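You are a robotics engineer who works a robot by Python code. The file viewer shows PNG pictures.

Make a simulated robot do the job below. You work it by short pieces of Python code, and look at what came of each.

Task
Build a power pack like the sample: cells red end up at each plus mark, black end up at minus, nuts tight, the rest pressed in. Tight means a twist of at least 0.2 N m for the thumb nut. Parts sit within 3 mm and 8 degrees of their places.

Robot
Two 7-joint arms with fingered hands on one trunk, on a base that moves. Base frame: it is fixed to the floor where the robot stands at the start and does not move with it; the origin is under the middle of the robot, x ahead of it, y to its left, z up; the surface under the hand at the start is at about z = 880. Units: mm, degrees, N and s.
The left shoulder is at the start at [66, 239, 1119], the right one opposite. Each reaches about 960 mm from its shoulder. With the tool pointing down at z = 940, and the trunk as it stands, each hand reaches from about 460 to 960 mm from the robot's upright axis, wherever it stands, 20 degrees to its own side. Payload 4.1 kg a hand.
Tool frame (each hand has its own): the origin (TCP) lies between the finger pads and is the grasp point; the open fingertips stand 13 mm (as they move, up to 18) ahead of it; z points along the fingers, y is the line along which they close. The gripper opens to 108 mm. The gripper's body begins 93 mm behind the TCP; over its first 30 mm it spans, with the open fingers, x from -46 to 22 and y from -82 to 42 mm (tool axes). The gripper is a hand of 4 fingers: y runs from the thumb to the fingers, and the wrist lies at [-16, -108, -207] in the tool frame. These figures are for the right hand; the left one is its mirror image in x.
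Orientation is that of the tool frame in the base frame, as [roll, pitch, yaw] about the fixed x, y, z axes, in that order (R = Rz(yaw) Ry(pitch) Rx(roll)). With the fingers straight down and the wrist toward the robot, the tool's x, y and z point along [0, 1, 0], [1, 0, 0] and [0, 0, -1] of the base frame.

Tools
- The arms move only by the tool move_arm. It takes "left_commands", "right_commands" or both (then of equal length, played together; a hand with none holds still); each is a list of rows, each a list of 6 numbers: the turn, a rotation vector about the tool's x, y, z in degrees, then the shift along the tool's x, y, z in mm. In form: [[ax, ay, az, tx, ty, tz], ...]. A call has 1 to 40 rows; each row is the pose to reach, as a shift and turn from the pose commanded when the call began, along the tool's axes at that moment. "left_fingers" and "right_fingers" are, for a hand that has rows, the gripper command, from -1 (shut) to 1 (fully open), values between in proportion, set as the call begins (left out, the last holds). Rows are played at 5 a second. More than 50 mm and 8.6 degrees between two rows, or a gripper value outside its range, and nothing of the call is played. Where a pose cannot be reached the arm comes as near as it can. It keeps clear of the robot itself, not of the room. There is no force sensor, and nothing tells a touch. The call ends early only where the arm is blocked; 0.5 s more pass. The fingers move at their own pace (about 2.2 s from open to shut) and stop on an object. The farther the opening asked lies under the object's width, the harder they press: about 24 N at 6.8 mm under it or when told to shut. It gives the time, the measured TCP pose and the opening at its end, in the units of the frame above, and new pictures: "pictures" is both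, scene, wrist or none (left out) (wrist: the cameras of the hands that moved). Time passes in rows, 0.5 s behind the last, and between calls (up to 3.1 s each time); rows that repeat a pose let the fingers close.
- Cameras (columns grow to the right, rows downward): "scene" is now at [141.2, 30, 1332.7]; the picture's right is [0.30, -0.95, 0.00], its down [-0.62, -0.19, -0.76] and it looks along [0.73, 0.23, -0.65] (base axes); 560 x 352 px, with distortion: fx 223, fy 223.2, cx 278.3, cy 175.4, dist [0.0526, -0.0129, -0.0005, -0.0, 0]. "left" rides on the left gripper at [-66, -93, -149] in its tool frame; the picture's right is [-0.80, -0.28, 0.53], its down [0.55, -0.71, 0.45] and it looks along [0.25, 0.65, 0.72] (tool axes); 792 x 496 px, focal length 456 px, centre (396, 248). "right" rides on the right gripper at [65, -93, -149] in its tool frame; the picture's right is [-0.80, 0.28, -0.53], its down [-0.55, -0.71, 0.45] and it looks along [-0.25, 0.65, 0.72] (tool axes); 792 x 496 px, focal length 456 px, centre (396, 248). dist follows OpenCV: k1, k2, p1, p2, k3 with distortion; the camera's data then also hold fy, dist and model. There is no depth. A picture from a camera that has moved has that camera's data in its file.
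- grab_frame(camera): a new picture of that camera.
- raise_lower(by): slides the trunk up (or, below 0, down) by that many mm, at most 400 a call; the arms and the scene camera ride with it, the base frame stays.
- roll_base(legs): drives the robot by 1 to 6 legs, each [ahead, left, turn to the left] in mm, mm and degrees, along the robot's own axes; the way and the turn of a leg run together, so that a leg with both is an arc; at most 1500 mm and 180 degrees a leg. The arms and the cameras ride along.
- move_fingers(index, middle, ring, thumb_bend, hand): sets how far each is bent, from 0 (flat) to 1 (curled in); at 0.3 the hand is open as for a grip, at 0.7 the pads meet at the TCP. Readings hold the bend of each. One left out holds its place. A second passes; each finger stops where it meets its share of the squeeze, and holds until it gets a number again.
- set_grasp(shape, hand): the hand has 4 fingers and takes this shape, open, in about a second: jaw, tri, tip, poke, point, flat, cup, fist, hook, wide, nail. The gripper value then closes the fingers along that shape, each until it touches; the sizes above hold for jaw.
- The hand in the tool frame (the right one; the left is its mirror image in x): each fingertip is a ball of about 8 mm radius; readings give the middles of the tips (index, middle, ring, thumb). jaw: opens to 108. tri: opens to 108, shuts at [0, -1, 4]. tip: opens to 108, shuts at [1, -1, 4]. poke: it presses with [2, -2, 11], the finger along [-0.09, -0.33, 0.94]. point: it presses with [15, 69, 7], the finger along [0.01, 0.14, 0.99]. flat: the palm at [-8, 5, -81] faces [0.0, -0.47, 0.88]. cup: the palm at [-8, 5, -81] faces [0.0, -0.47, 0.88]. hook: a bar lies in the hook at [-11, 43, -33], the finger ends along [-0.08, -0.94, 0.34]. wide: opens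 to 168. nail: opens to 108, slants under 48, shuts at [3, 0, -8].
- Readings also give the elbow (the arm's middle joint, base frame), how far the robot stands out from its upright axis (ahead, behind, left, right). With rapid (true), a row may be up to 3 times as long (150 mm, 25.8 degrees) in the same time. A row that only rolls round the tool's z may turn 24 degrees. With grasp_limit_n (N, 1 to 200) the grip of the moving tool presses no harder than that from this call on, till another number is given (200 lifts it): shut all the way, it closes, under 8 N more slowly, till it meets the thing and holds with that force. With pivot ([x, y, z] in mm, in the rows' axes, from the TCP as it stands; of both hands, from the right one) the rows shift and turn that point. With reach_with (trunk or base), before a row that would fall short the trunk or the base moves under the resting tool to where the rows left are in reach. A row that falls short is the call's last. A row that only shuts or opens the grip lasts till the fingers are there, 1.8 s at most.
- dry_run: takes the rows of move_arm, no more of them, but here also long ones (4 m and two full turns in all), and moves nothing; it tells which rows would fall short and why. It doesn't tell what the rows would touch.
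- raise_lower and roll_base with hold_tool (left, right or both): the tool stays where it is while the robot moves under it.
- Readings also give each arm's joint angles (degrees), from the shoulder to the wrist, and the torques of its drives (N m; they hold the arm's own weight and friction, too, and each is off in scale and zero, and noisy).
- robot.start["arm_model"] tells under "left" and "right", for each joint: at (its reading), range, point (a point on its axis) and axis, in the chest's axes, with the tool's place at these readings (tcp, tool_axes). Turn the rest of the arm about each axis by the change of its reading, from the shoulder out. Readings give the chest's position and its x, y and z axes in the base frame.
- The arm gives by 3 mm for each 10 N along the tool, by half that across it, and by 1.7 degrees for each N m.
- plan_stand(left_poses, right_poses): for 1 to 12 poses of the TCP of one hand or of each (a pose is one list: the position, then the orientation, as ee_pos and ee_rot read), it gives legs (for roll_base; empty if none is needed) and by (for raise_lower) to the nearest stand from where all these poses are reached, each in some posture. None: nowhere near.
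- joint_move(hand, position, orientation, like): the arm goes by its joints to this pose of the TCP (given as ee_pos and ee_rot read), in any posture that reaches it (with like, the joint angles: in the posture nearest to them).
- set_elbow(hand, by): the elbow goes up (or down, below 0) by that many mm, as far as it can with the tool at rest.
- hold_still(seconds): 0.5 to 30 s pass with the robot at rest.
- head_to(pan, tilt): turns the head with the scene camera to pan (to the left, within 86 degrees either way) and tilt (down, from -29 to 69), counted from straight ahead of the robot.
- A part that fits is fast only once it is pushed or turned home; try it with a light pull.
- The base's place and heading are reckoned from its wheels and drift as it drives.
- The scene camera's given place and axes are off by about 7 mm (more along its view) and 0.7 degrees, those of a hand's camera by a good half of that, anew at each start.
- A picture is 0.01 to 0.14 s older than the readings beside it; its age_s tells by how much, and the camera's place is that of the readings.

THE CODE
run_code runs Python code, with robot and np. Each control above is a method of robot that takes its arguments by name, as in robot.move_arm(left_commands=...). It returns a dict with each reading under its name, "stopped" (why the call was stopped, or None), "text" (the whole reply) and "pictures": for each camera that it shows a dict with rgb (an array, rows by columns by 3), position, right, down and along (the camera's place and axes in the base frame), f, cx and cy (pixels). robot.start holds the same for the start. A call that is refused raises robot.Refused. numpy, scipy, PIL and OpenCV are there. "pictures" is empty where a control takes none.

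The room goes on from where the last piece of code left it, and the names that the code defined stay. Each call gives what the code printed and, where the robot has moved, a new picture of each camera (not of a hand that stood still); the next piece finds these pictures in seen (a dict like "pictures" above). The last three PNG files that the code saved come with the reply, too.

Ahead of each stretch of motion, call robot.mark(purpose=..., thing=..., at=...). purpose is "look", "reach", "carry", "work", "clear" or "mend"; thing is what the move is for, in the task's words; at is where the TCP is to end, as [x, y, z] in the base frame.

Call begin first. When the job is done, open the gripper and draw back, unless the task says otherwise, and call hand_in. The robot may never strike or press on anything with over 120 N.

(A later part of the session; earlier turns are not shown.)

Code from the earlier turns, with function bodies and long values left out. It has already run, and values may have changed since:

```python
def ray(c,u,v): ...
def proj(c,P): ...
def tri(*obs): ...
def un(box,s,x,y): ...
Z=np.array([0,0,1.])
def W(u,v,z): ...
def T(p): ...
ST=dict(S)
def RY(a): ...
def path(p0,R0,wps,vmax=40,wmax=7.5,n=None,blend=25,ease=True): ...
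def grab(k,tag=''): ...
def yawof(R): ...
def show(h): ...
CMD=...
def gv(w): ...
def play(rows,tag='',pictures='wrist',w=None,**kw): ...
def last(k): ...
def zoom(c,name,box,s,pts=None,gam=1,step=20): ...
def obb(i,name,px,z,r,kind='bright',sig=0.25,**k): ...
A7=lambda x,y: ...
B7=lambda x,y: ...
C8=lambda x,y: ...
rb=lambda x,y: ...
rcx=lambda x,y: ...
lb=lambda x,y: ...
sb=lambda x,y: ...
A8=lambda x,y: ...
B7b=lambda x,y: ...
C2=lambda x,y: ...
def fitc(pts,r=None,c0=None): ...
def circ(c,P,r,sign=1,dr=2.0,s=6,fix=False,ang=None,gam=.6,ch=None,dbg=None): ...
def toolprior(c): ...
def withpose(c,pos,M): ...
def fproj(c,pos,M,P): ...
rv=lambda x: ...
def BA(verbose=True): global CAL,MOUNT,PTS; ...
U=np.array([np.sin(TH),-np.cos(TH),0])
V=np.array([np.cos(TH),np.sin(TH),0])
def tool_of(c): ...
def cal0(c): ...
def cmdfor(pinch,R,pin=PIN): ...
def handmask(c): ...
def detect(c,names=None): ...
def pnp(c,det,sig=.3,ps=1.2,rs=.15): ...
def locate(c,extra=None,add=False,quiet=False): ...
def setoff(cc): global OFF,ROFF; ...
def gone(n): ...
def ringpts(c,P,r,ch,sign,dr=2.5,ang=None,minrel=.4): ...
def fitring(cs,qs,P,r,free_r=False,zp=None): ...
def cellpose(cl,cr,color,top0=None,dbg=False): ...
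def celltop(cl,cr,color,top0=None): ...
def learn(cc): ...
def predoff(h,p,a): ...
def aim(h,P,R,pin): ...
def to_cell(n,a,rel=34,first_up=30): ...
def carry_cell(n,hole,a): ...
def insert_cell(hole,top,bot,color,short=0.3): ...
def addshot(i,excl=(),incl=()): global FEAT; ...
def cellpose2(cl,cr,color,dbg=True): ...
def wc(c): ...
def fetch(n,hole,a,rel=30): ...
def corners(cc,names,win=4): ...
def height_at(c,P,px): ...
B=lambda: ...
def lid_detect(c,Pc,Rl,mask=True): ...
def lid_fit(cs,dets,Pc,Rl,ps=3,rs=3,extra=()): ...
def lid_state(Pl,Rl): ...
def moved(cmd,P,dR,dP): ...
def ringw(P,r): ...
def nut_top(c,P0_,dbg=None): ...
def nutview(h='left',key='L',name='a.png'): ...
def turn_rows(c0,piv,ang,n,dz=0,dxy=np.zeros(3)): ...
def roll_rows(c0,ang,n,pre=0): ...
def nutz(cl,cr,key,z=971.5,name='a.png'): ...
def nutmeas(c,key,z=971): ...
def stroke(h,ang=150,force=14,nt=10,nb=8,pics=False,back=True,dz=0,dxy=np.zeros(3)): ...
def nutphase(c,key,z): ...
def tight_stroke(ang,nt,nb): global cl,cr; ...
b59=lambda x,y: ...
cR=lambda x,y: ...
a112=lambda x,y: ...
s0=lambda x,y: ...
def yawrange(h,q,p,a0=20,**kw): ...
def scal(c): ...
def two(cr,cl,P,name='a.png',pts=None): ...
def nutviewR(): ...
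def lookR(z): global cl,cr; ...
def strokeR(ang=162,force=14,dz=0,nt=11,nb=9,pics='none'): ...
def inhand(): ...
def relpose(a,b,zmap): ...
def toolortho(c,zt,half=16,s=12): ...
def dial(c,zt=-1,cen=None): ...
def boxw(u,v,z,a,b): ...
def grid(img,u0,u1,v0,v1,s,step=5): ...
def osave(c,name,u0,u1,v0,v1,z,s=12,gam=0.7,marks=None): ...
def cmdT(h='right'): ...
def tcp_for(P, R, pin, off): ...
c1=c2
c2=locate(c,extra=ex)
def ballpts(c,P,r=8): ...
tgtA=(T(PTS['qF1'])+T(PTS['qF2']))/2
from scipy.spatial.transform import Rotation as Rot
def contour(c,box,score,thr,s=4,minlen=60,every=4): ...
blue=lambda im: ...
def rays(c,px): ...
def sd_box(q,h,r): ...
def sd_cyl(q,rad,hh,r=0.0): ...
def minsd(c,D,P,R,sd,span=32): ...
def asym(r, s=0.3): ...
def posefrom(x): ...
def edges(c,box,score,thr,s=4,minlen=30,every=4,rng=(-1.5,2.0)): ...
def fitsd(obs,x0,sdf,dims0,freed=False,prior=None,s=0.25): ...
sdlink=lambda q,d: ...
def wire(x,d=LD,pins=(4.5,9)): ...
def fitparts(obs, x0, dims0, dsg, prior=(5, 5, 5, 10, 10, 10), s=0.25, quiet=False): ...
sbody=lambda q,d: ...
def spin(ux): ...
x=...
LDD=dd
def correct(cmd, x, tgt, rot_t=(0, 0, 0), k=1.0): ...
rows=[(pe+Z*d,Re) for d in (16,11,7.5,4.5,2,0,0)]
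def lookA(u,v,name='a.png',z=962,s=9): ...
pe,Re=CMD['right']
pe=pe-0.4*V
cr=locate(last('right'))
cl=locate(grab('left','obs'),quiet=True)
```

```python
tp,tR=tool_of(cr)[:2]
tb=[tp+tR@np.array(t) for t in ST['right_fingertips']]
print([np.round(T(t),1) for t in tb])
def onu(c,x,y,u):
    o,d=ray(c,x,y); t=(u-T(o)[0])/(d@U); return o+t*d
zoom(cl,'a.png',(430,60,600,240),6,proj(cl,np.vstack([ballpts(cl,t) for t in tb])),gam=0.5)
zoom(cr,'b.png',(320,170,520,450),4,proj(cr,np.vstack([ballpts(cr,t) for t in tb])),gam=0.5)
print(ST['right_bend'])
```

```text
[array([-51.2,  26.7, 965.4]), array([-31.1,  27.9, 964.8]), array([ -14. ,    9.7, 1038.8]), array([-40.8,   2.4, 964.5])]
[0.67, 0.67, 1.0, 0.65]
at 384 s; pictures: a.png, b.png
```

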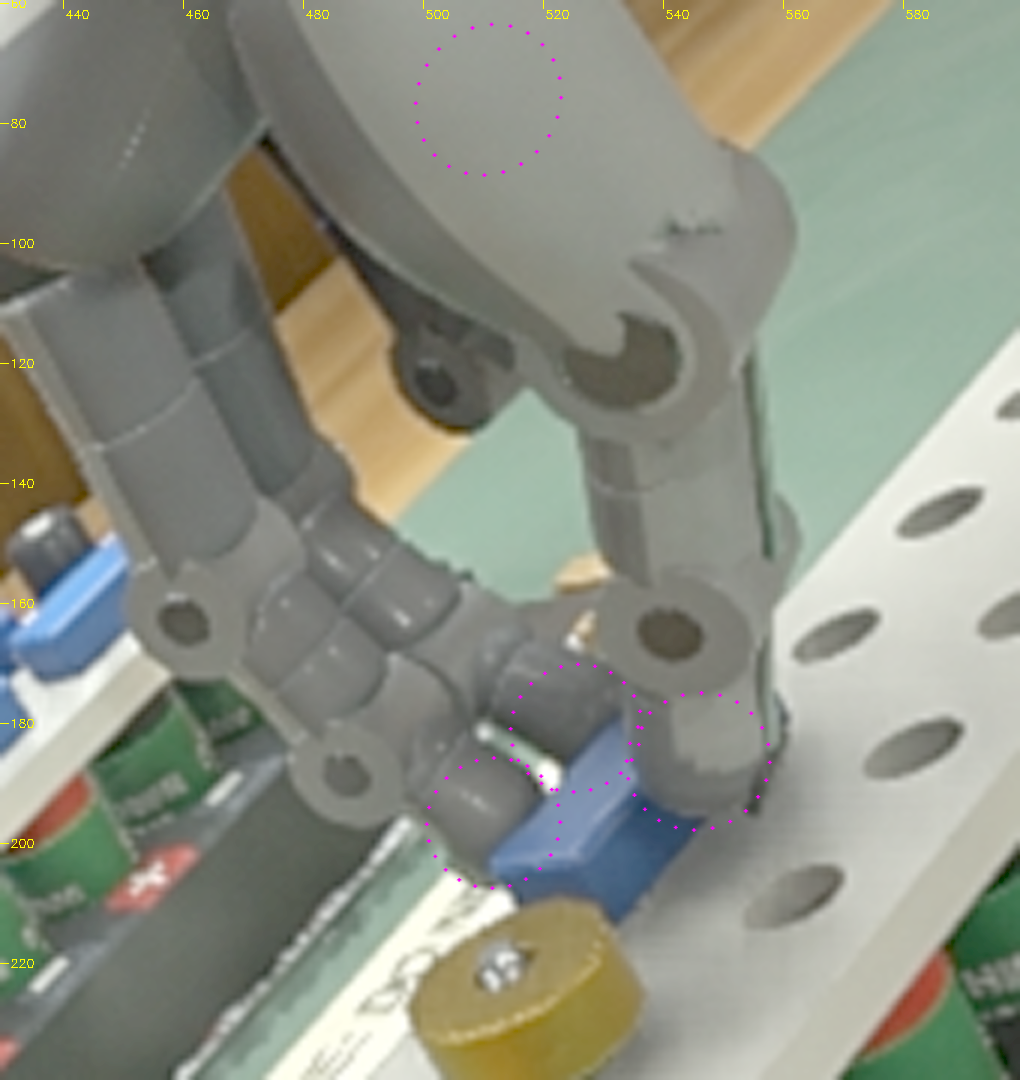

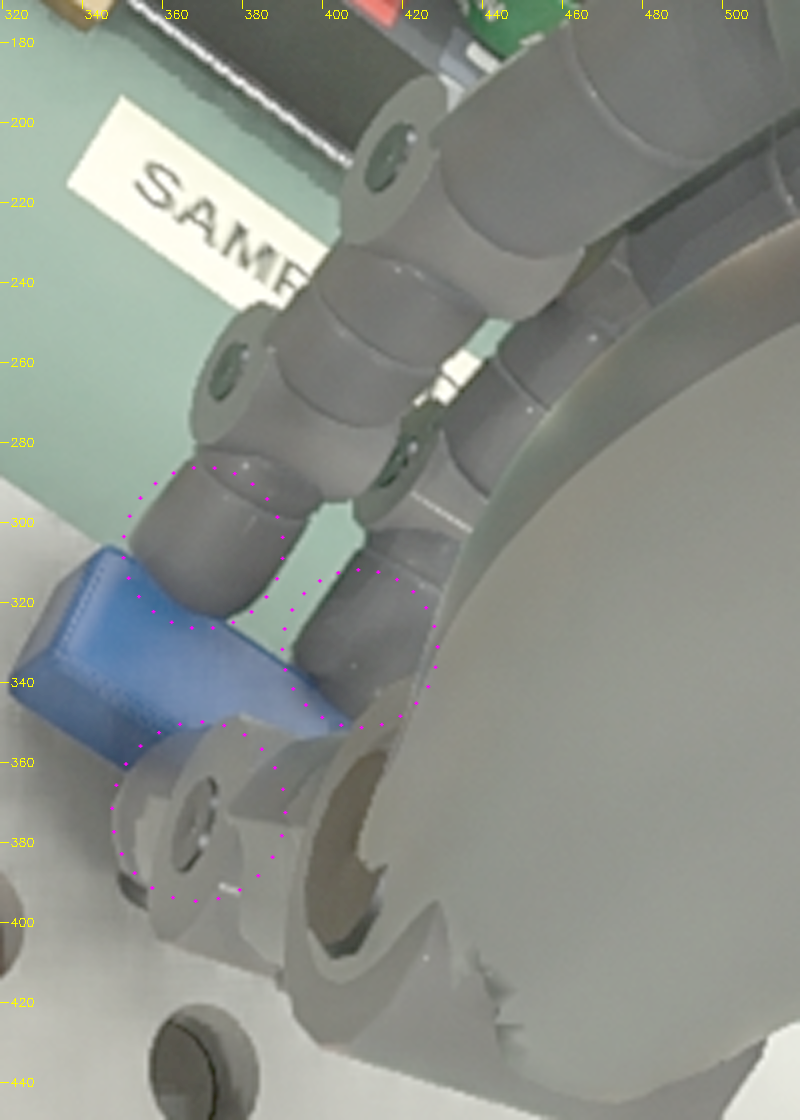

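```python
ba=(430,60,600,240); bb=(320,170,520,450)
for k,(a,b) in {'iDIP':((346,776),(230,370)),'iPIP':((184,619),(390,157)),'tIP':((671,635),(195,822)),'tMP':((622,355),(345,855))}.items():
    X,e=tri((cl,*un(ba,6,*a)),(cr,*un(bb,4,*b)))
    print(k,np.round(T(X),1),np.round(e,2),'tool',np.round((X-tp)@tR,1))
```

```text
iDIP [-60.9  34.2 980.9] [0.06 0.06] tool [ 19.5  20.6 -11.8]
iPIP [ -63.5   41.8 1007.7] [0.07 0.07] tool [ 21.8  29.1 -38.3]
tIP [-49.3 -11.4 987. ] [0.17 0.17] tool [  9.9 -25.2 -19.3]
tMP [ -53.3  -27.2 1021.9] [0.1 0.1] tool [ 14.6 -39.7 -54.6]
at 384 s; pictures: none, as the robot has not moved
```

```python
p,R=CMD['right']
R0=RY(2.4)
pg=W(199.4,-38.7,916.4)
robot.mark(purpose='clear',thing='blue link',at=[float(a) for a in p+Z*25])
r=play({'right':[(p-Z*1.0,R),(p-Z*1.0,R),(p+Z*3,R),(p+Z*14,R)]},'rel A',w={'right':30},pictures='none')
robot.mark(purpose='reach',thing='blue link',at=[float(a) for a in pg])
p,R=CMD['right']
rows=path(p,R,[(W(-20,10,1002),R0),(W(170,-36,1002),R0),(pg+Z*45,R0),(pg+Z*14,R0)],vmax=44,blend=30)+[(pg+Z*5,R0),(pg,R0)]
r=play({'right':rows},'at k3')
show('right')
c=last('right'); cl=locate(grab('left','obs'),quiet=True)
lookA(*tgtA[:2])
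zoom(cl,'b.png',(690,10,792,110),8,gam=0.6)
```

```text
right n=4 t=385.4 cmd [-41.09  15.81 984.2 ] yaw 2.4 err [ 0.05 -0.4   2.2 ] [ 0.31 -0.05  0.11] w=29.6 tips [10.7, 21.4, 3.8] [-1.7, -22.8, 2.9] q [107, 12, -104, 103, -127, 62, -69]
["right joints allow a turn about the tool's z of: [290.0, -130.0]"]
right n=11 t=388.0 cmd [199.4 -38.7 916.4] yaw 2.4 err [ 0.57  1.3  -0.5 ] [0.1  0.1  0.02] w=30.2 tips [10.7, 21.4, 3.8] [-1.7, -22.8, 2.9] q [94, 41, -117, 122, -152, 54, -69]
["right joints allow a turn about the tool's z of: [310.0, -120.0]"]
right t 388.0 uvz [199.97 -37.4  915.9 ] yaw 2.42 zaxis [-0.1  0.1] w 30.2 tips [[10.7, 21.4, 3.8], [-8.8, 21.8, 4.3], [-26.1, -7.1, -59.4], [-1.7, -22.8, 2.9]] q [94.2, 41.3, -117.2, 122.0, -152.1, 53.6, -68.6] chest [103.2, 2.7, 1307.2]
at 388 s; pictures: scene, right, a.png, b.png
```

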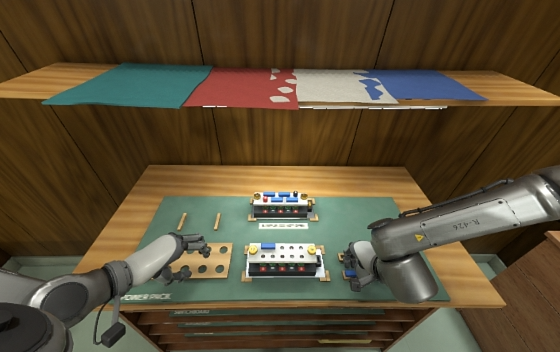

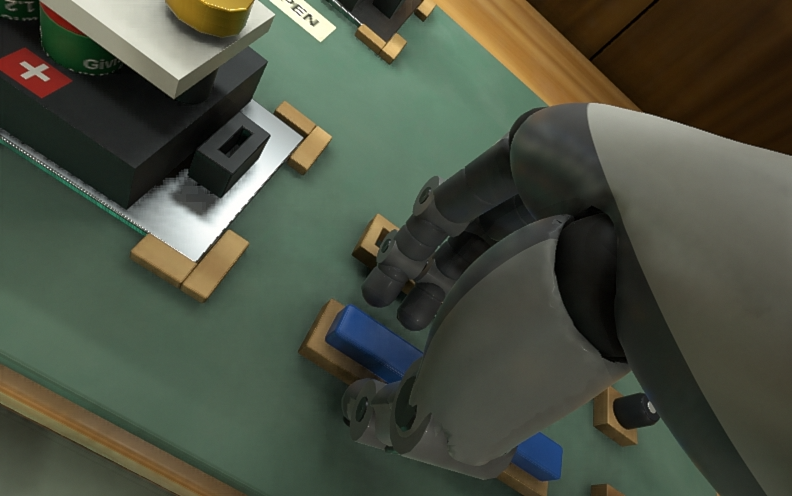

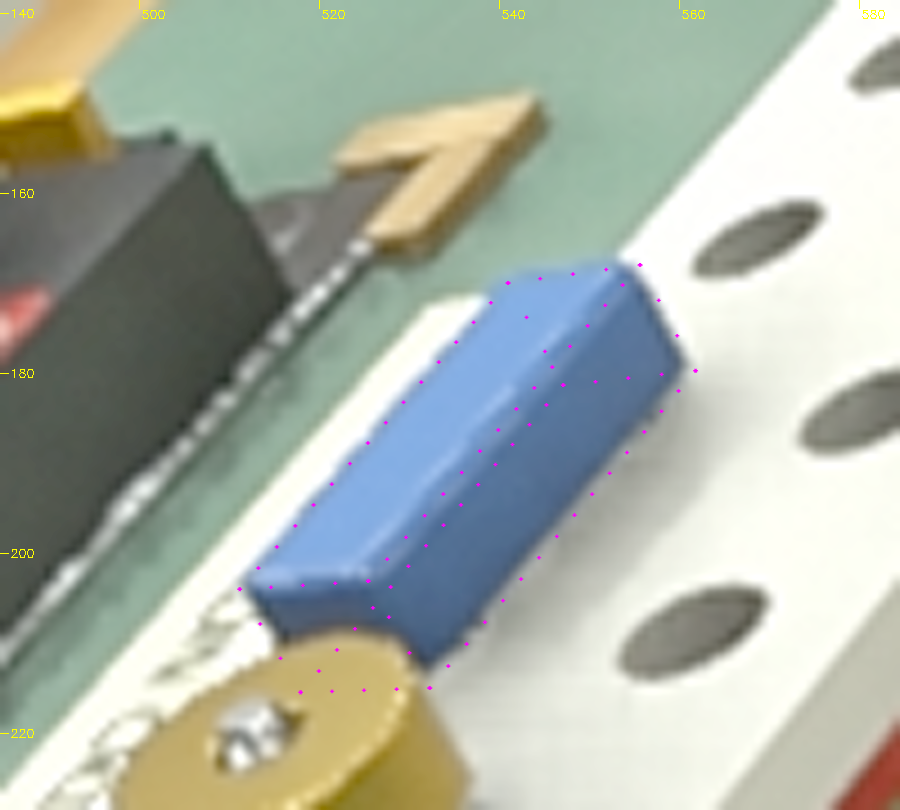

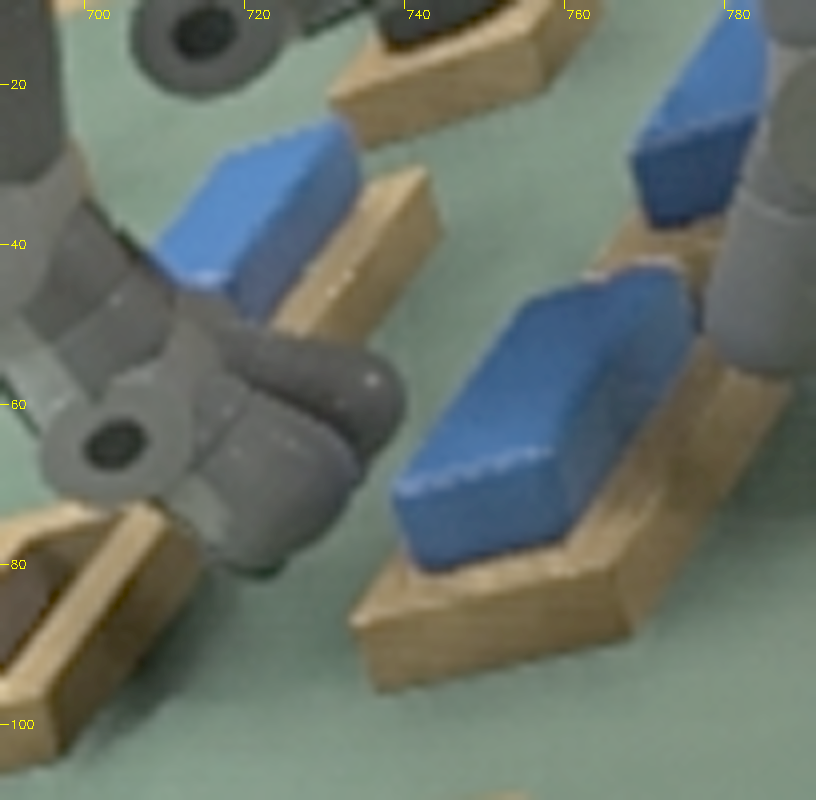

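```python
def intool(cc,x):
    tp,tR=tool_of(cc)[:2]; P,R=posefrom(x); return np.round((P-tp)@tR,2)
try: cr=locate(c)
except Exception as e: cr=cal0(c); print('noloc')
pr=edges(cr,(318,298,428,385),blue,0.10)
pl=edges(cl,(735,38,780,84),blue,0.12)
x,dd,r=fitparts([(cr,pr,sbody,1),(cl,pl,sbody,0.7)],[200.2,-40,908.6,0,0,0],LDD,[0]*7,prior=(5,5,2,2,2,3))
print(intool(cr,x))
zoom(cr,'a.png',(290,270,440,410),7,proj(cr,wire(x,LDD,None)),gam=0.6)
zoom(cr,'b.png',(0,0,360,310),3,proj(cr,[PTS[k] for k in ['labFR','labNR','hFR','hNR','pN5']]),gam=0.6)
```

```text
loc right#177 n=1/1 rms 0.01 tool [199.83 -38.92 915.84] yaw 2.46 sd [0.53 0.77 0.93] tool-cmd [ 0.43 -0.22 -0.56] [0.01 0.07 0.06] ['pN5'] []
fit [200.85 -39.2  908.75  -2.42  -0.21  -0.27] dims [41.46 14.27 11.53  1.13  4.44  8.33  2.93] sd [0.08 0.08 0.11 1.1  0.32 0.26] inl 240 / 297
[-1.02 -0.32  7.08]
at 388 s; pictures: a.png, b.png
```

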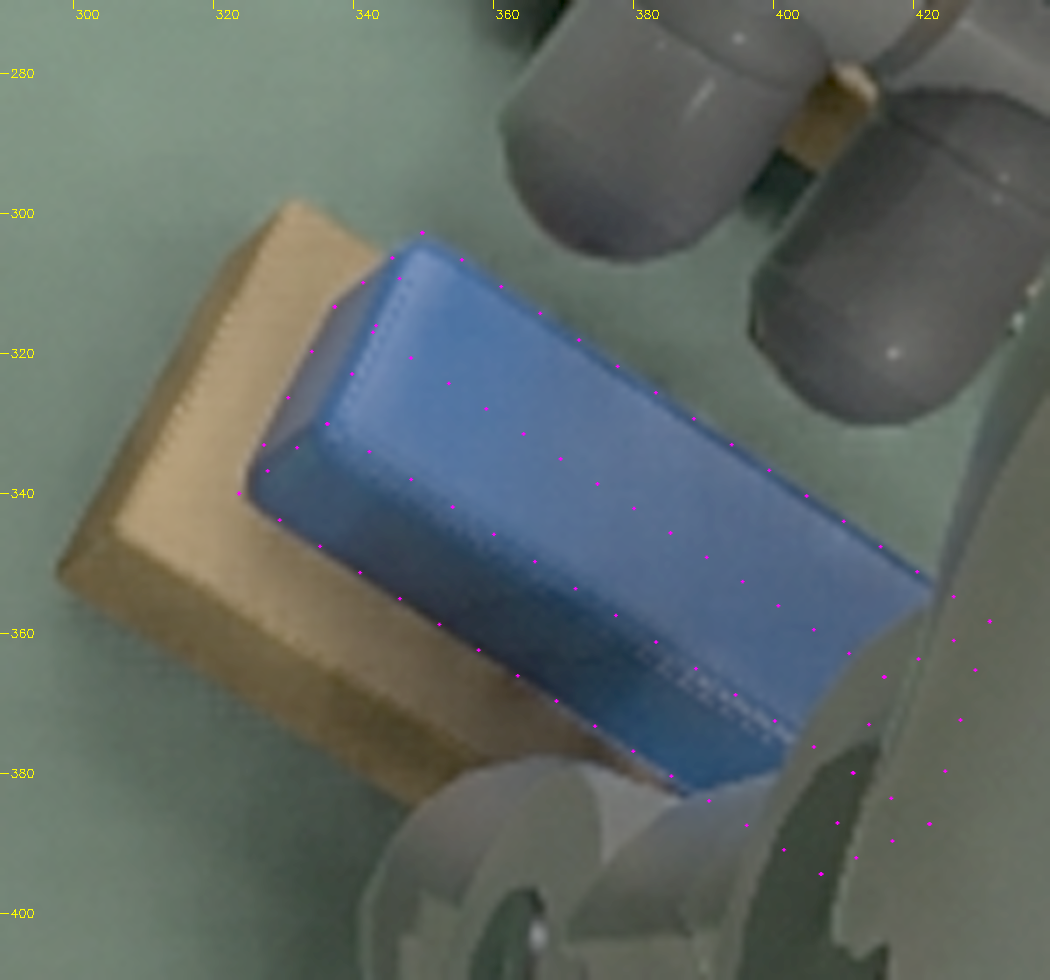

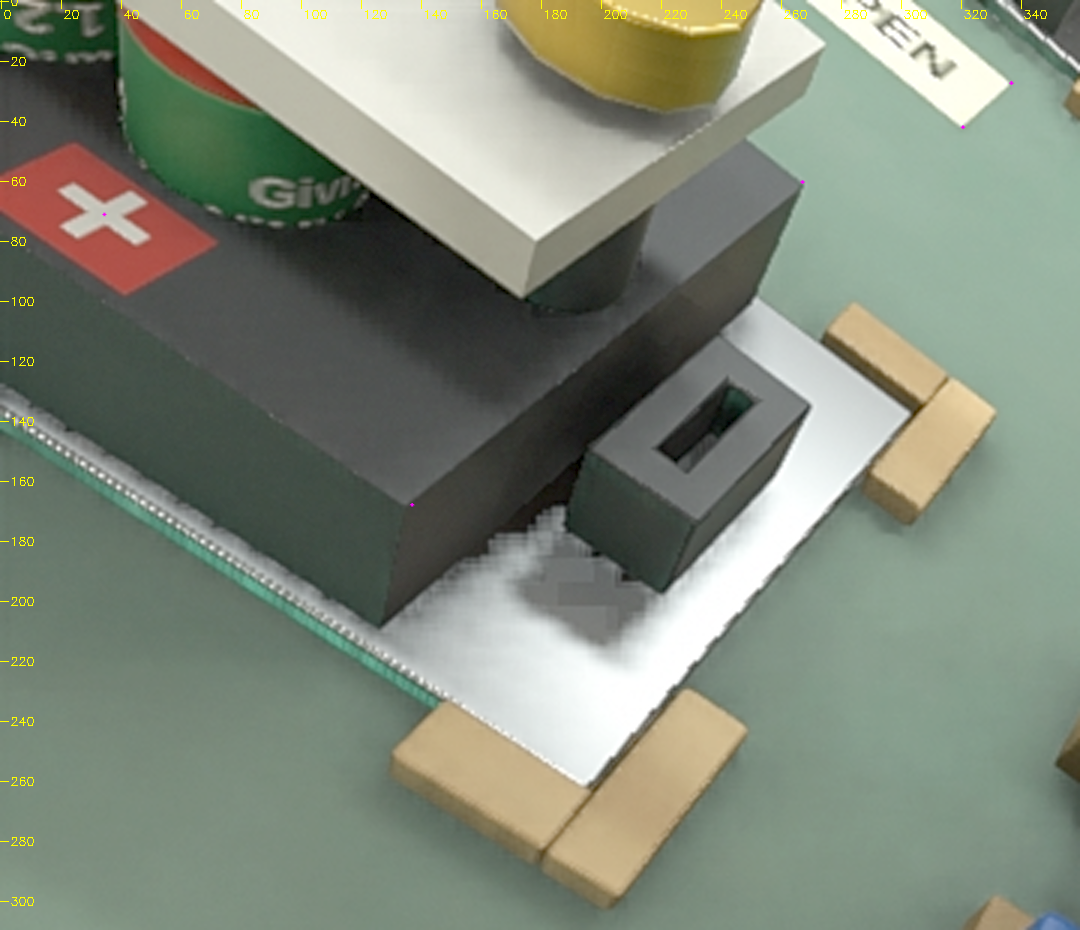

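```python
c_k3=cr; cs1=c1; cs2=c2
p,R=CMD['right']
r=play({'right':[(p,R)]*5},'grip k3',w={'right':0},grasp_limit_n=20,pictures='none')
print(ST['right_fingertips'])
assert ST['right_gripper_width']>6
tgtD=(T(PTS['qN4'])+T(PTS['qN5']))/2
ph=W(tgtD[0]-1.2,tgtD[1]+2.3,986)
robot.mark(purpose='carry',thing='blue link',at=[float(x) for x in W(tgtD[0],tgtD[1],967)])
rows=[(p+Z*d,R) for d in (3,9,18)]
rows+=path(p+Z*18,R,[(W(190,-36,1006),R),(W(tgtD[0]+10,-12,1006),R),(ph,R)],vmax=42,blend=30)
r=play({'right':rows},'hover D')
cr=locate(last('right')); cl=locate(grab('left','obs'),quiet=True)
def linkfit(cr,cl,x0,show_=True,prior=(5,5,5,3,3,5),lw=1.0):
    w_=wire(x0,LDD,None); obs=[]; ims=[]
    for c_,thr,w in ((cr,0.10,1.0),(cl,0.12,lw)):
        pp=proj(c_,w_); b=(int(max(pp[:,0].min()-8,0)),int(max(pp[:,1].min()-8,0)),int(min(pp[:,0].max()+8,792)),int(min(pp[:,1].max()+8,496)))
        e=edges(c_,b,blue,thr)
        P,R=posefrom(x0); d=minsd(c_,rays(c_,e),P,R,lambda q:sbody(q,LDD)); e=e[np.abs(d)<3.5]
        obs.append((c_,e,sbody,w))
    x,dd,r=fitparts(obs,x0,LDD,[0]*7,prior=prior)
    print('in tool',intool(cr,x))
    if show_:
        for (c_,e,_,_),nm,s in zip(obs,('a.png','b.png'),(6,9)):
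            pc=proj(c_,[posefrom(x)[0]])[0].astype(int); h=70 if s==6 else 50
            zoom(c_,nm,(max(pc[0]-h,0),max(pc[1]-h,0),min(pc[0]+h,792),min(pc[1]+h,496)),s,proj(c_,wire(x,LDD,(4.4,6.5))),gam=0.6)
    return x
tp,tR=tool_of(cr)[:2]
x=linkfit(cr,cl,np.r_[T(tp+tR@np.array([-1,-0.6,7.4])),0,0,0])
```

```text
right n=5 t=390.1 cmd [199.4 -38.7 916.4] yaw 2.4 err [ 0.48  1.33 -0.3 ] [0.2  0.01 0.02] w=9.9 tips [9.2, 11.5, 3.8] [0.0, -13.1, 2.9] q [94, 41, -117, 122, -152, 54, -69]
["right joints allow a turn about the tool's z of: [310.0, -120.0]"]
[[9.2, 11.5, 3.8], [-9.6, 11.9, 3.9], [-26.0, -5.9, -69.7], [0.0, -13.1, 2.9]]
right n=11 t=392.8 cmd [ 39.74 -11.44 986.  ] yaw 2.4 err [0.65 0.79 2.1 ] [0.1  0.   0.02] w=9.6 tips [9.2, 11.5, 3.8] [0.0, -13.1, 2.9] q [107, 23, -107, 115, -131, 60, -67]
["right joints allow a turn about the tool's z of: [290.0, -140.0]"]
loc right#179 n=13/13 rms 0.24 tool [ 41.48 -12.73 988.44] yaw 2.52 sd [0.09 0.09 0.21] tool-cmd [ 1.74 -1.29  2.44] [-0.01 -0.06  0.12] ['pN1', 'pN3', 'pN5', 'sp1', 'sp3', 'sp5', 'mN4', 'qF3', 'qF4', 'qN1', 'qN2', 'qN3', 'qN4'] []
fit [ 42.73 -14.09 981.36  -2.06   0.59  -0.94] dims [41.46 14.27 11.53  1.13  4.44  8.33  2.93] sd [0.09 0.23 0.17 0.94 0.6  0.86] inl 145 / 202
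in tool [-1.19 -1.4   7.09]
at 393 s; pictures: scene, right, a.png, b.png
```

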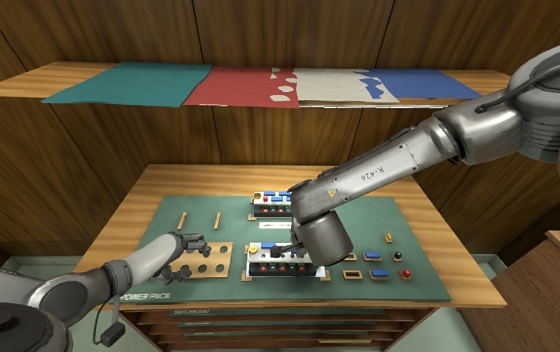

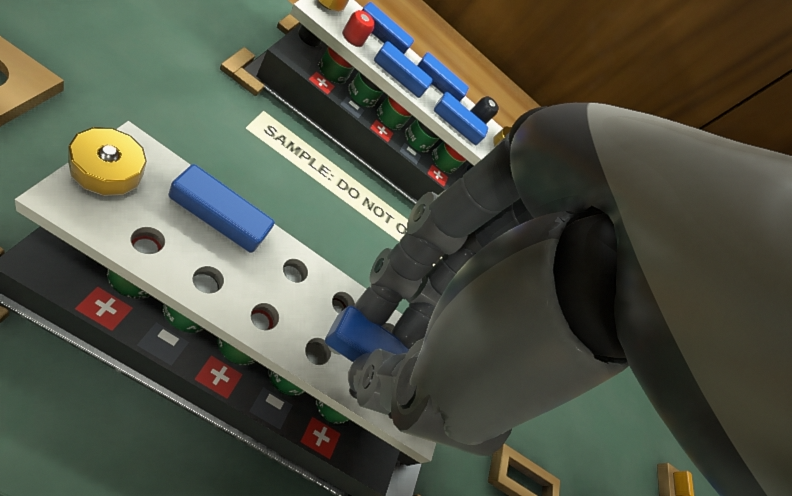

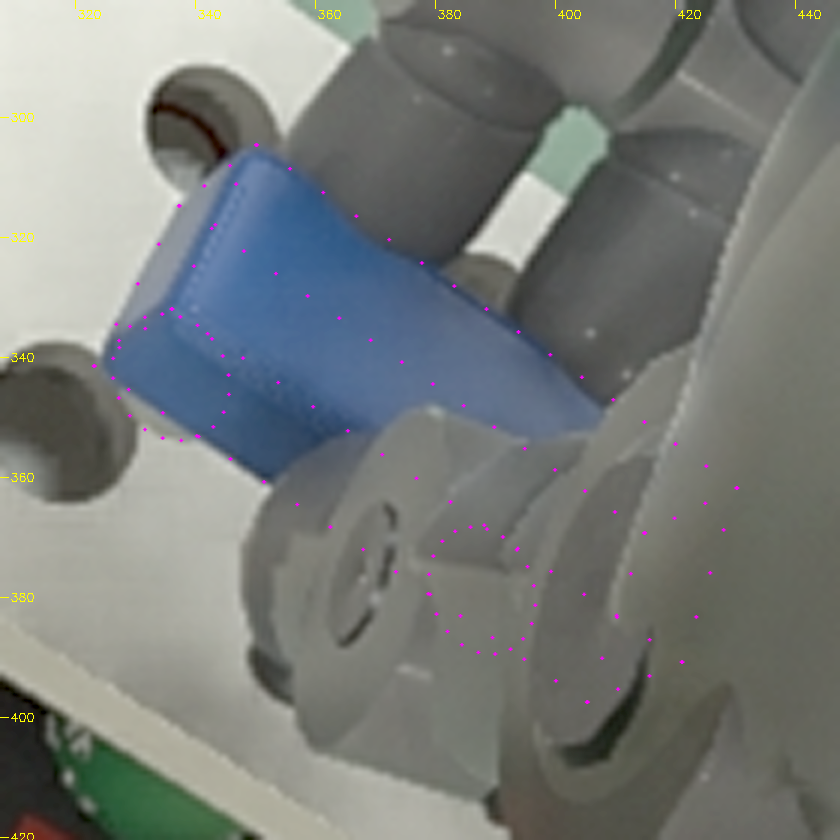

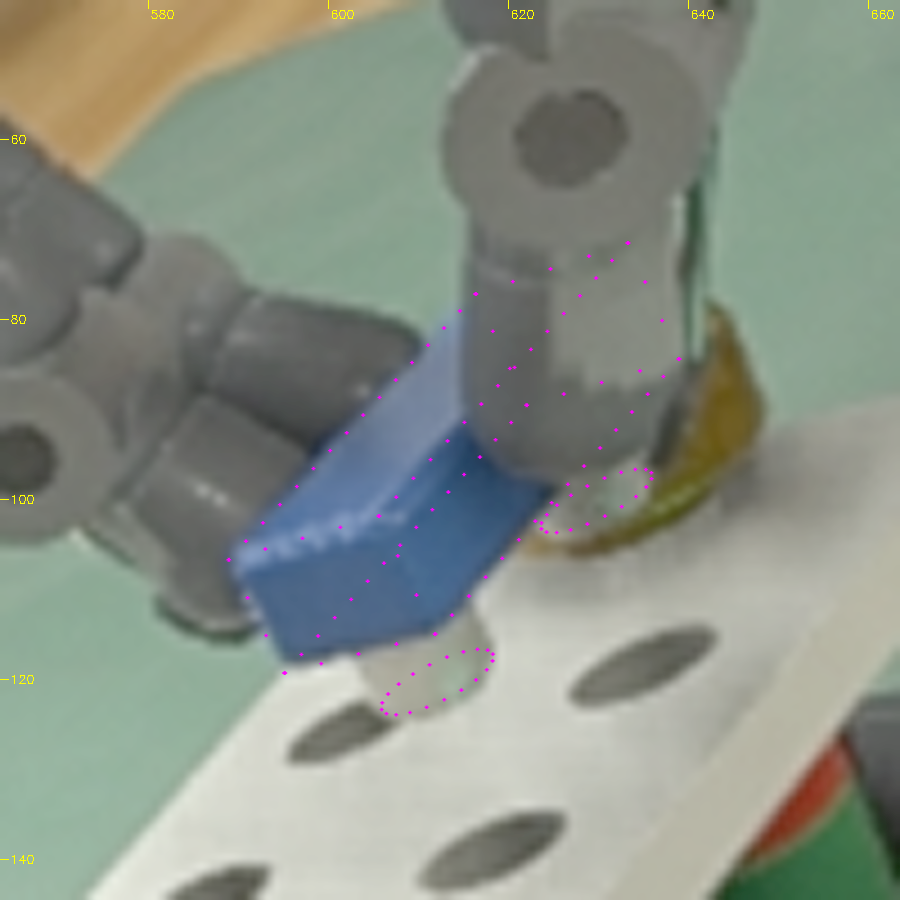

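```python
pe,Re=correct(CMD['right'],x,[tgtD[0],tgtD[1],959.9],(-2,0.3,0))
print(T(pe),yawof(Re))
r=play({'right':[(pe+Z*d,Re) for d in (15.5,11,7.5,4.5,2,0)]},'D in',pictures='none')
robot.mark(purpose='work',thing='blue link',at=[float(a) for a in pe])
assert np.abs(np.array(ST['right_ee_pos'])-pe).max()<4.5
r=play({'right':[(pe-Z*d,Re) for d in (2,4,5,5)]},'D press')
def seatlook(tg):
    global cr,cl
    cr=locate(last('right')); cl=locate(grab('left','obs'),quiet=True)
    x=linkfit(cr,cl,[tg[0],tg[1],959.9,-2,0,0],show_=False)
    lookA(*tg[:2])
    zoom(cr,'b.png',(290,280,430,400),7,proj(cr,wire([tg[0],tg[1],959.9,0,0,0],LDD,None)),gam=0.6)
    print(ST['right_joint torques'])
    return x
x=seatlook(tgtD)
```

```text
[ 37.88 -11.15 964.53] 3.348037241598748
right n=6 t=394.5 cmd [ 37.88 -11.15 964.53] yaw 3.3 err [2.03 2.23 2.97] [0.14 0.29 0.07] w=10.0 tips [9.2, 11.5, 3.8] [0.6, -14.3, 3.0] q [104, 21, -108, 114, -134, 60, -66]
["right joints allow a turn about the tool's z of: [290.0, -140.0]"]
right n=4 t=395.8 cmd [ 37.88 -11.15 959.53] yaw 3.3 err [2.57 1.32 6.37] [ 0.44  0.21 -0.23] w=11.1 tips [9.2, 11.5, 3.8] [-0.1, -13.1, 2.3] q [104, 21, -108, 113, -134, 60, -66]
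["right joints allow a turn about the tool's z of: [300.0, -150.0]"]
loc right#181 n=9/9 rms 0.18 tool [ 39.58 -11.67 966.  ] yaw 3.30 sd [0.1  0.07 0.22] tool-cmd [ 1.7  -0.51  6.47] [ 0.34  0.17 -0.05] ['pN1', 'pN3', 'sp1', 'sp3', 'mN4', 'qF3', 'qN1', 'qN2', 'qN3'] []
fit [ 41.2  -13.09 960.13  -1.01  -0.46  -0.16] dims [41.46 14.27 11.53  1.13  4.44  8.33  2.93] sd [0.07 0.17 0.16 1.08 0.51 0.59] inl 169 / 230
in tool [-1.52 -1.55  5.86]
[15.17, 3.11, 4.88, 1.84, 0.7, -1.09, 0.17]
at 396 s; pictures: scene, right, a.png, b.png
```

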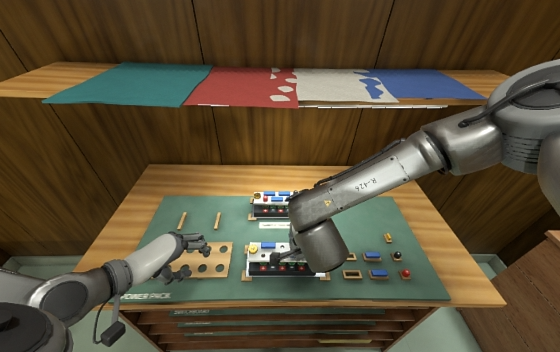

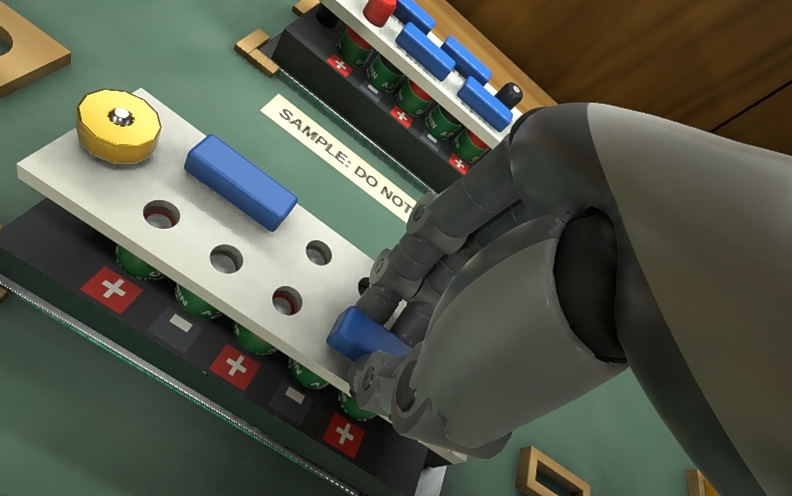

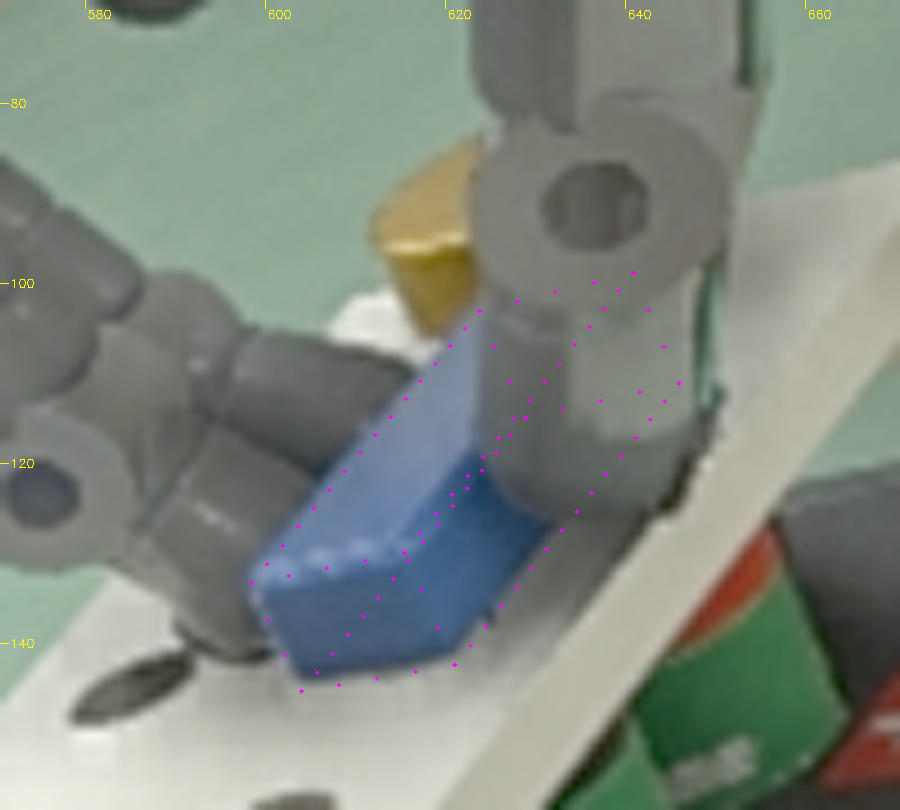

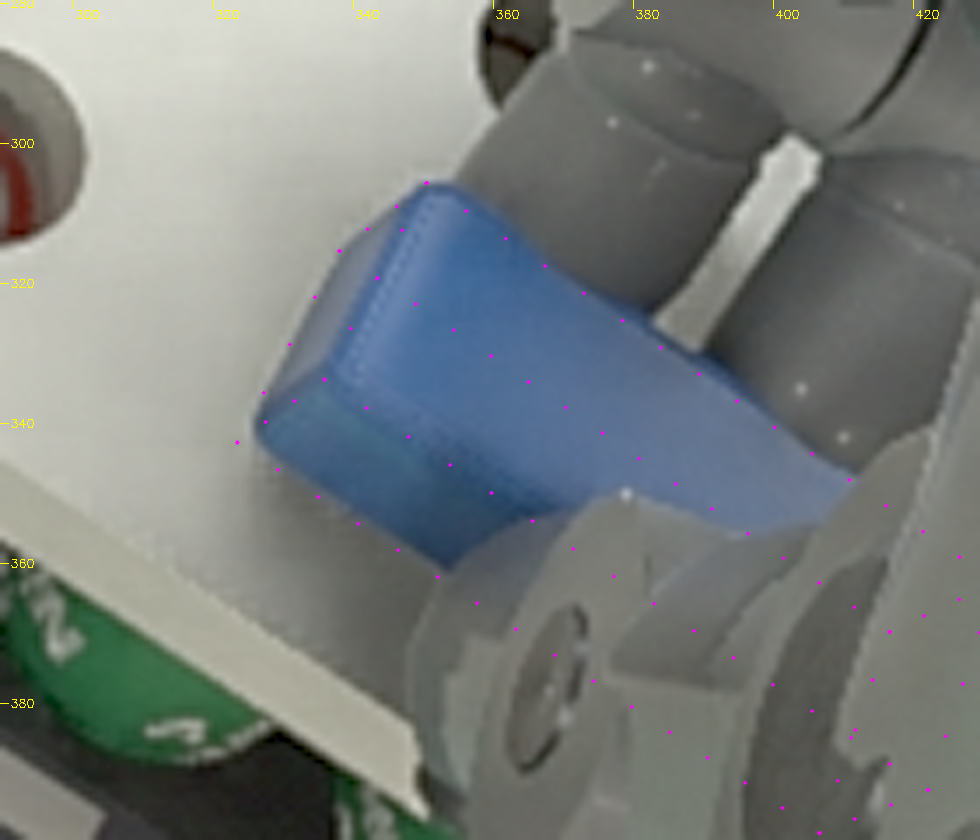

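```python
r=play({'right':[(pe+Z*d,Re) for d in (-1,2.0,3.0)]},'D pull')
x=seatlook(tgtD)
```

```text
right n=3 t=396.9 cmd [ 37.88 -11.15 967.53] yaw 3.3 err [1.4  1.28 1.17] [ 0.05  0.08 -0.13] w=9.9 tips [9.2, 11.5, 3.8] [-0.1, -13.1, 2.3] q [104, 21, -108, 114, -134, 60, -66]
["right joints allow a turn about the tool's z of: [290.0, -140.0]"]
loc right#183 n=9/9 rms 0.18 tool [ 39.75 -11.72 967.56] yaw 3.36 sd [0.11 0.07 0.22] tool-cmd [ 1.87 -0.57  0.03] [0.1  0.1  0.01] ['pN1', 'pN3', 'sp1', 'sp3', 'mN4', 'qF3', 'qN1', 'qN2', 'qN3'] []
fit [ 41.2  -13.1  960.16  -1.28  -0.2   -0.02] dims [41.46 14.27 11.53  1.13  4.44  8.33  2.93] sd [0.07 0.18 0.17 1.1  0.55 0.64] inl 158 / 229
in tool [-1.35 -1.48  7.4 ]
[20.81, 7.14, 9.39, 1.1, -0.15, -0.12, 0.28]
at 397 s; pictures: scene, a.png, b.png
```

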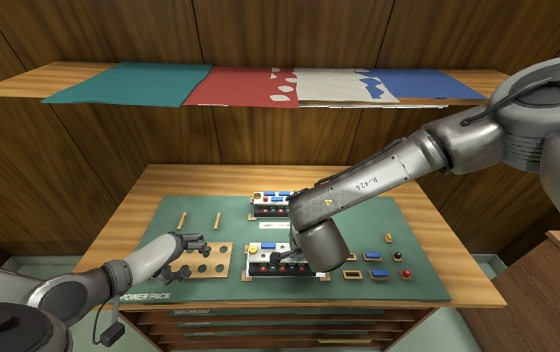

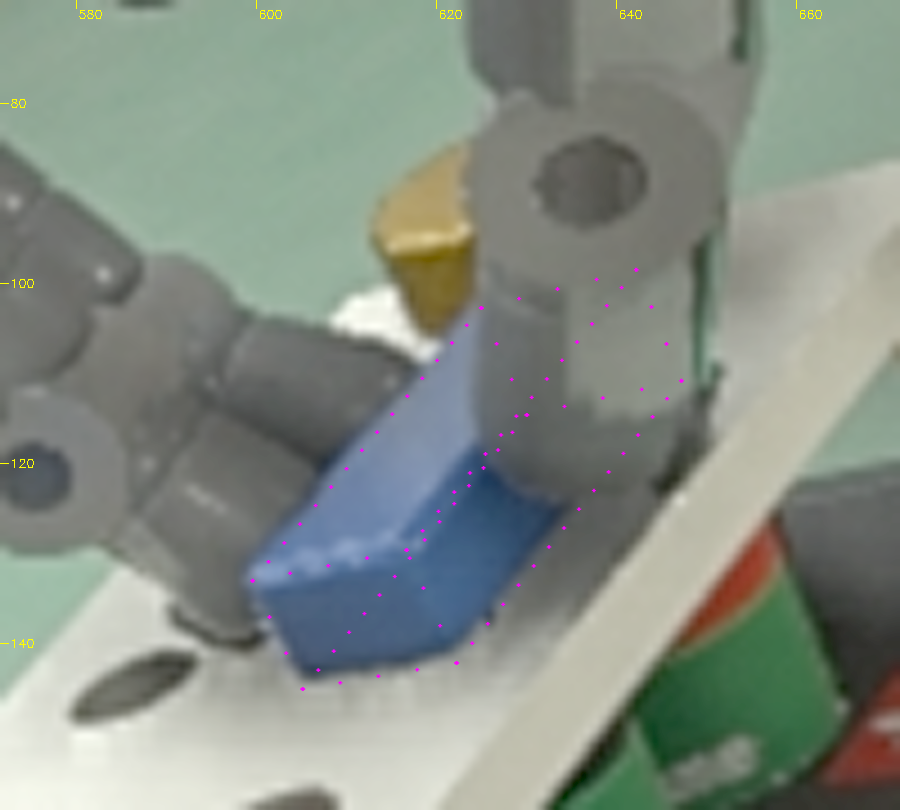

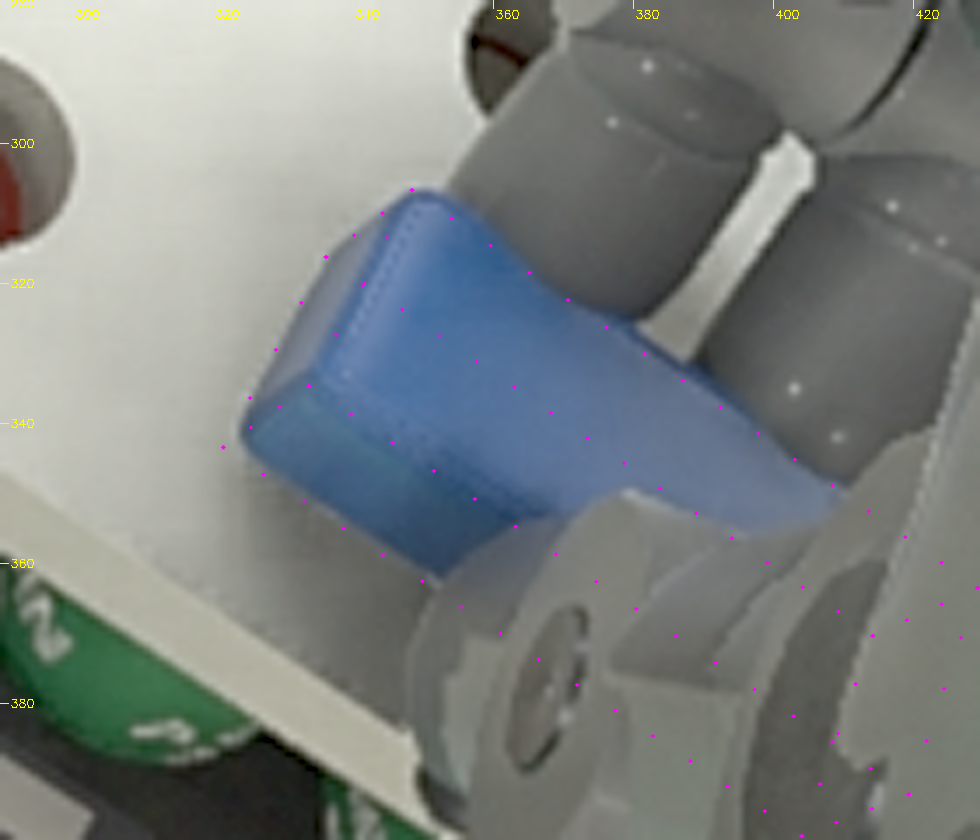

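```python
r=play({'right':[(pe+Z*4.0,Re)]},'D pull2')
x=seatlook(tgtD)
```

```text
right n=1 t=397.6 cmd [ 37.88 -11.15 968.53] yaw 3.3 err [1.44 1.06 1.37] [ 0.15  0.19 -0.03] w=9.9 tips [9.2, 11.5, 3.8] [-0.3, -14.6, 3.1] q [105, 21, -108, 114, -134, 60, -66]
["right joints allow a turn about the tool's z of: [290.0, -140.0]"]
loc right#185 n=9/9 rms 0.17 tool [ 38.98 -12.48 970.1 ] yaw 3.47 sd [0.11 0.08 0.23] tool-cmd [ 1.11 -1.32  1.57] [0.16 0.16 0.12] ['pN1', 'pN3', 'sp1', 'sp3', 'mN4', 'qF3', 'qN1', 'qN2', 'qN3'] []
fit [ 40.18 -14.13 963.16  -2.89   0.56   0.61] dims [41.46 14.27 11.53  1.13  4.44  8.33  2.93] sd [0.07 0.18 0.17 1.01 0.53 0.62] inl 162 / 225
in tool [-1.08 -1.75  6.93]
[20.45, 7.92, 8.18, 0.73, 0.24, -0.11, 0.19]
at 398 s; pictures: scene, a.png, b.png
```

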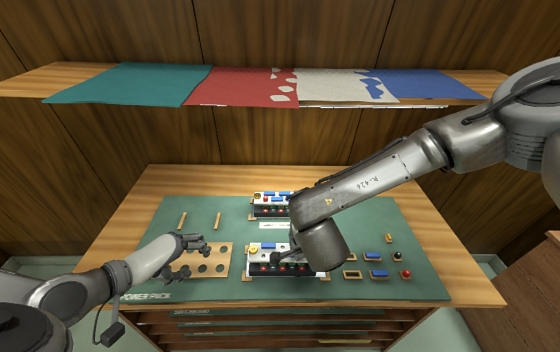

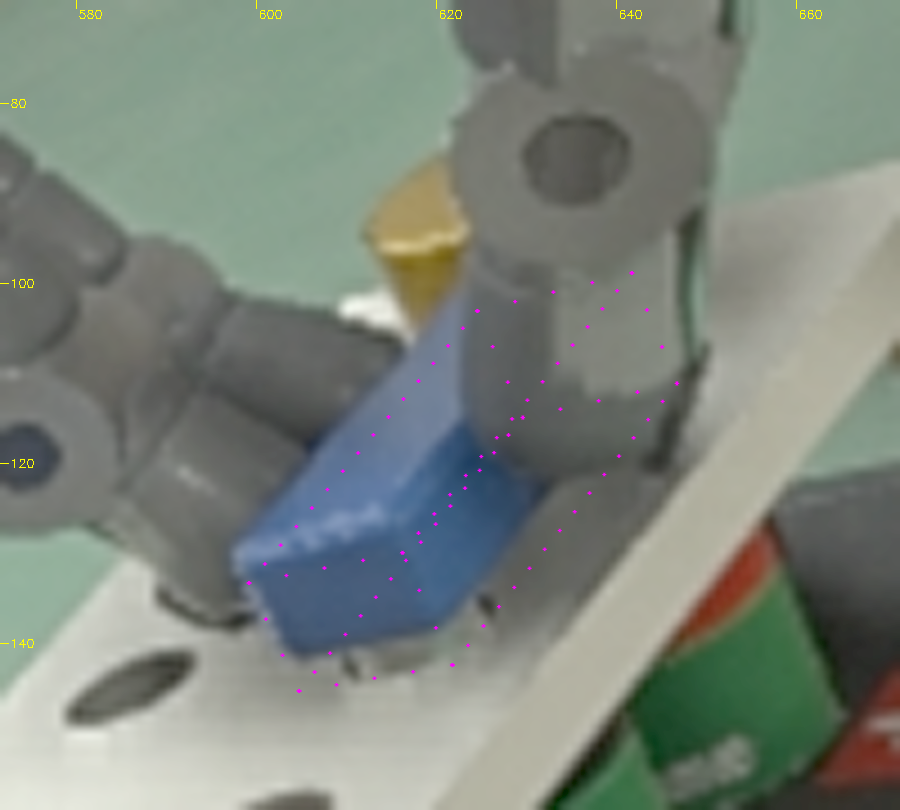

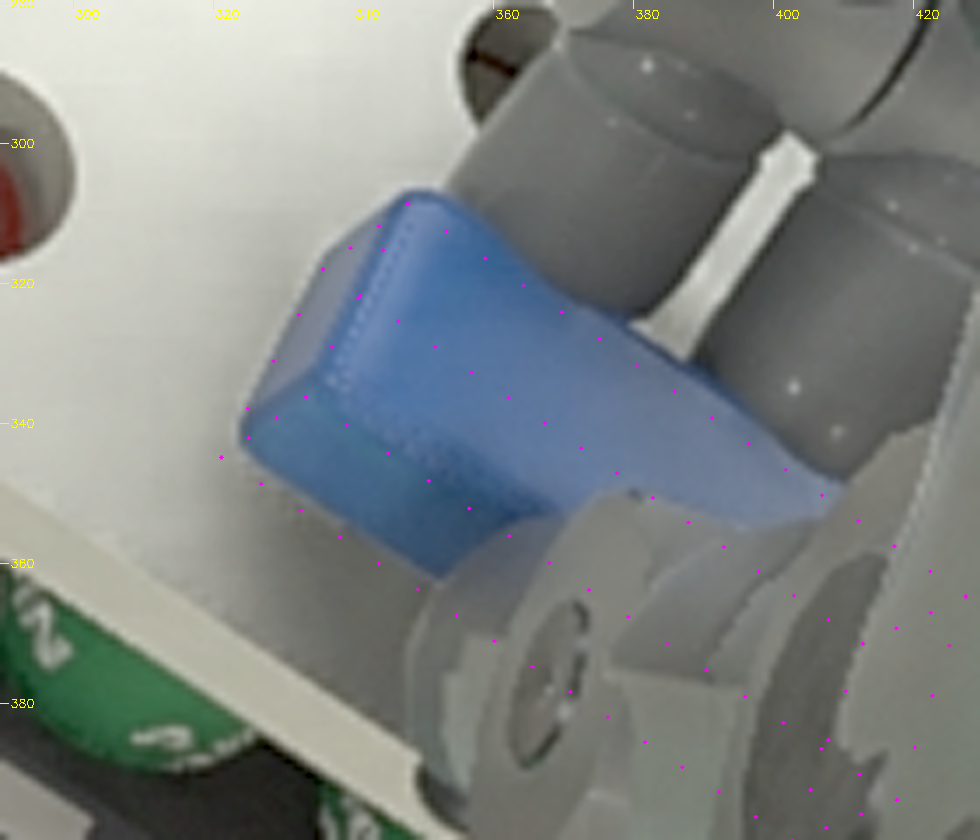

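```python
robot.mark(purpose='mend',thing='blue link',at=[float(a) for a in pe])
pe,Re=correct(CMD['right'],x,[41.15,-13.25,960.15],(-2.3,0.2,0))
print(T(pe),yawof(Re))
p,R=CMD['right']
r=play({'right':[(p+Z*4,R),(pe+Z*10.5,Re),(pe+Z*10.5,Re)]+[(pe+Z*d,Re) for d in (7,3.5,0.5,-2.5,-5,-6,-6)]},'D press2')
x=seatlook(tgtD)
```

```text
[ 38.84 -10.3  965.53] 2.74584536330887
right n=10 t=400.1 cmd [ 38.84 -10.3  959.53] yaw 2.7 err [0.42 2.64 6.07] [0.08 0.09 0.18] w=11.6 tips [9.8, 10.7, 3.9] [-0.3, -14.0, 1.8] q [104, 21, -108, 113, -134, 61, -66]
["right joints allow a turn about the tool's z of: [300.0, -150.0]"]
loc right#187 n=9/9 rms 0.17 tool [ 39.81 -11.2  965.87] yaw 2.92 sd [0.1  0.07 0.22] tool-cmd [ 0.97 -0.9   6.34] [0.07 0.02 0.17] ['pN1', 'pN3', 'sp1', 'sp3', 'mN4', 'qF3', 'qN1', 'qN2', 'qN3'] []
fit [ 41.19 -13.06 960.18  -1.59  -0.57  -0.46] dims [41.46 14.27 11.53  1.13  4.44  8.33  2.93] sd [0.07 0.16 0.17 1.07 0.54 0.57] inl 168 / 228
in tool [-1.22 -1.99  5.68]
[15.1, 4.62, 4.04, 0.77, 0.51, -0.32, 0.02]
at 400 s; pictures: scene, right, a.png, b.png
```

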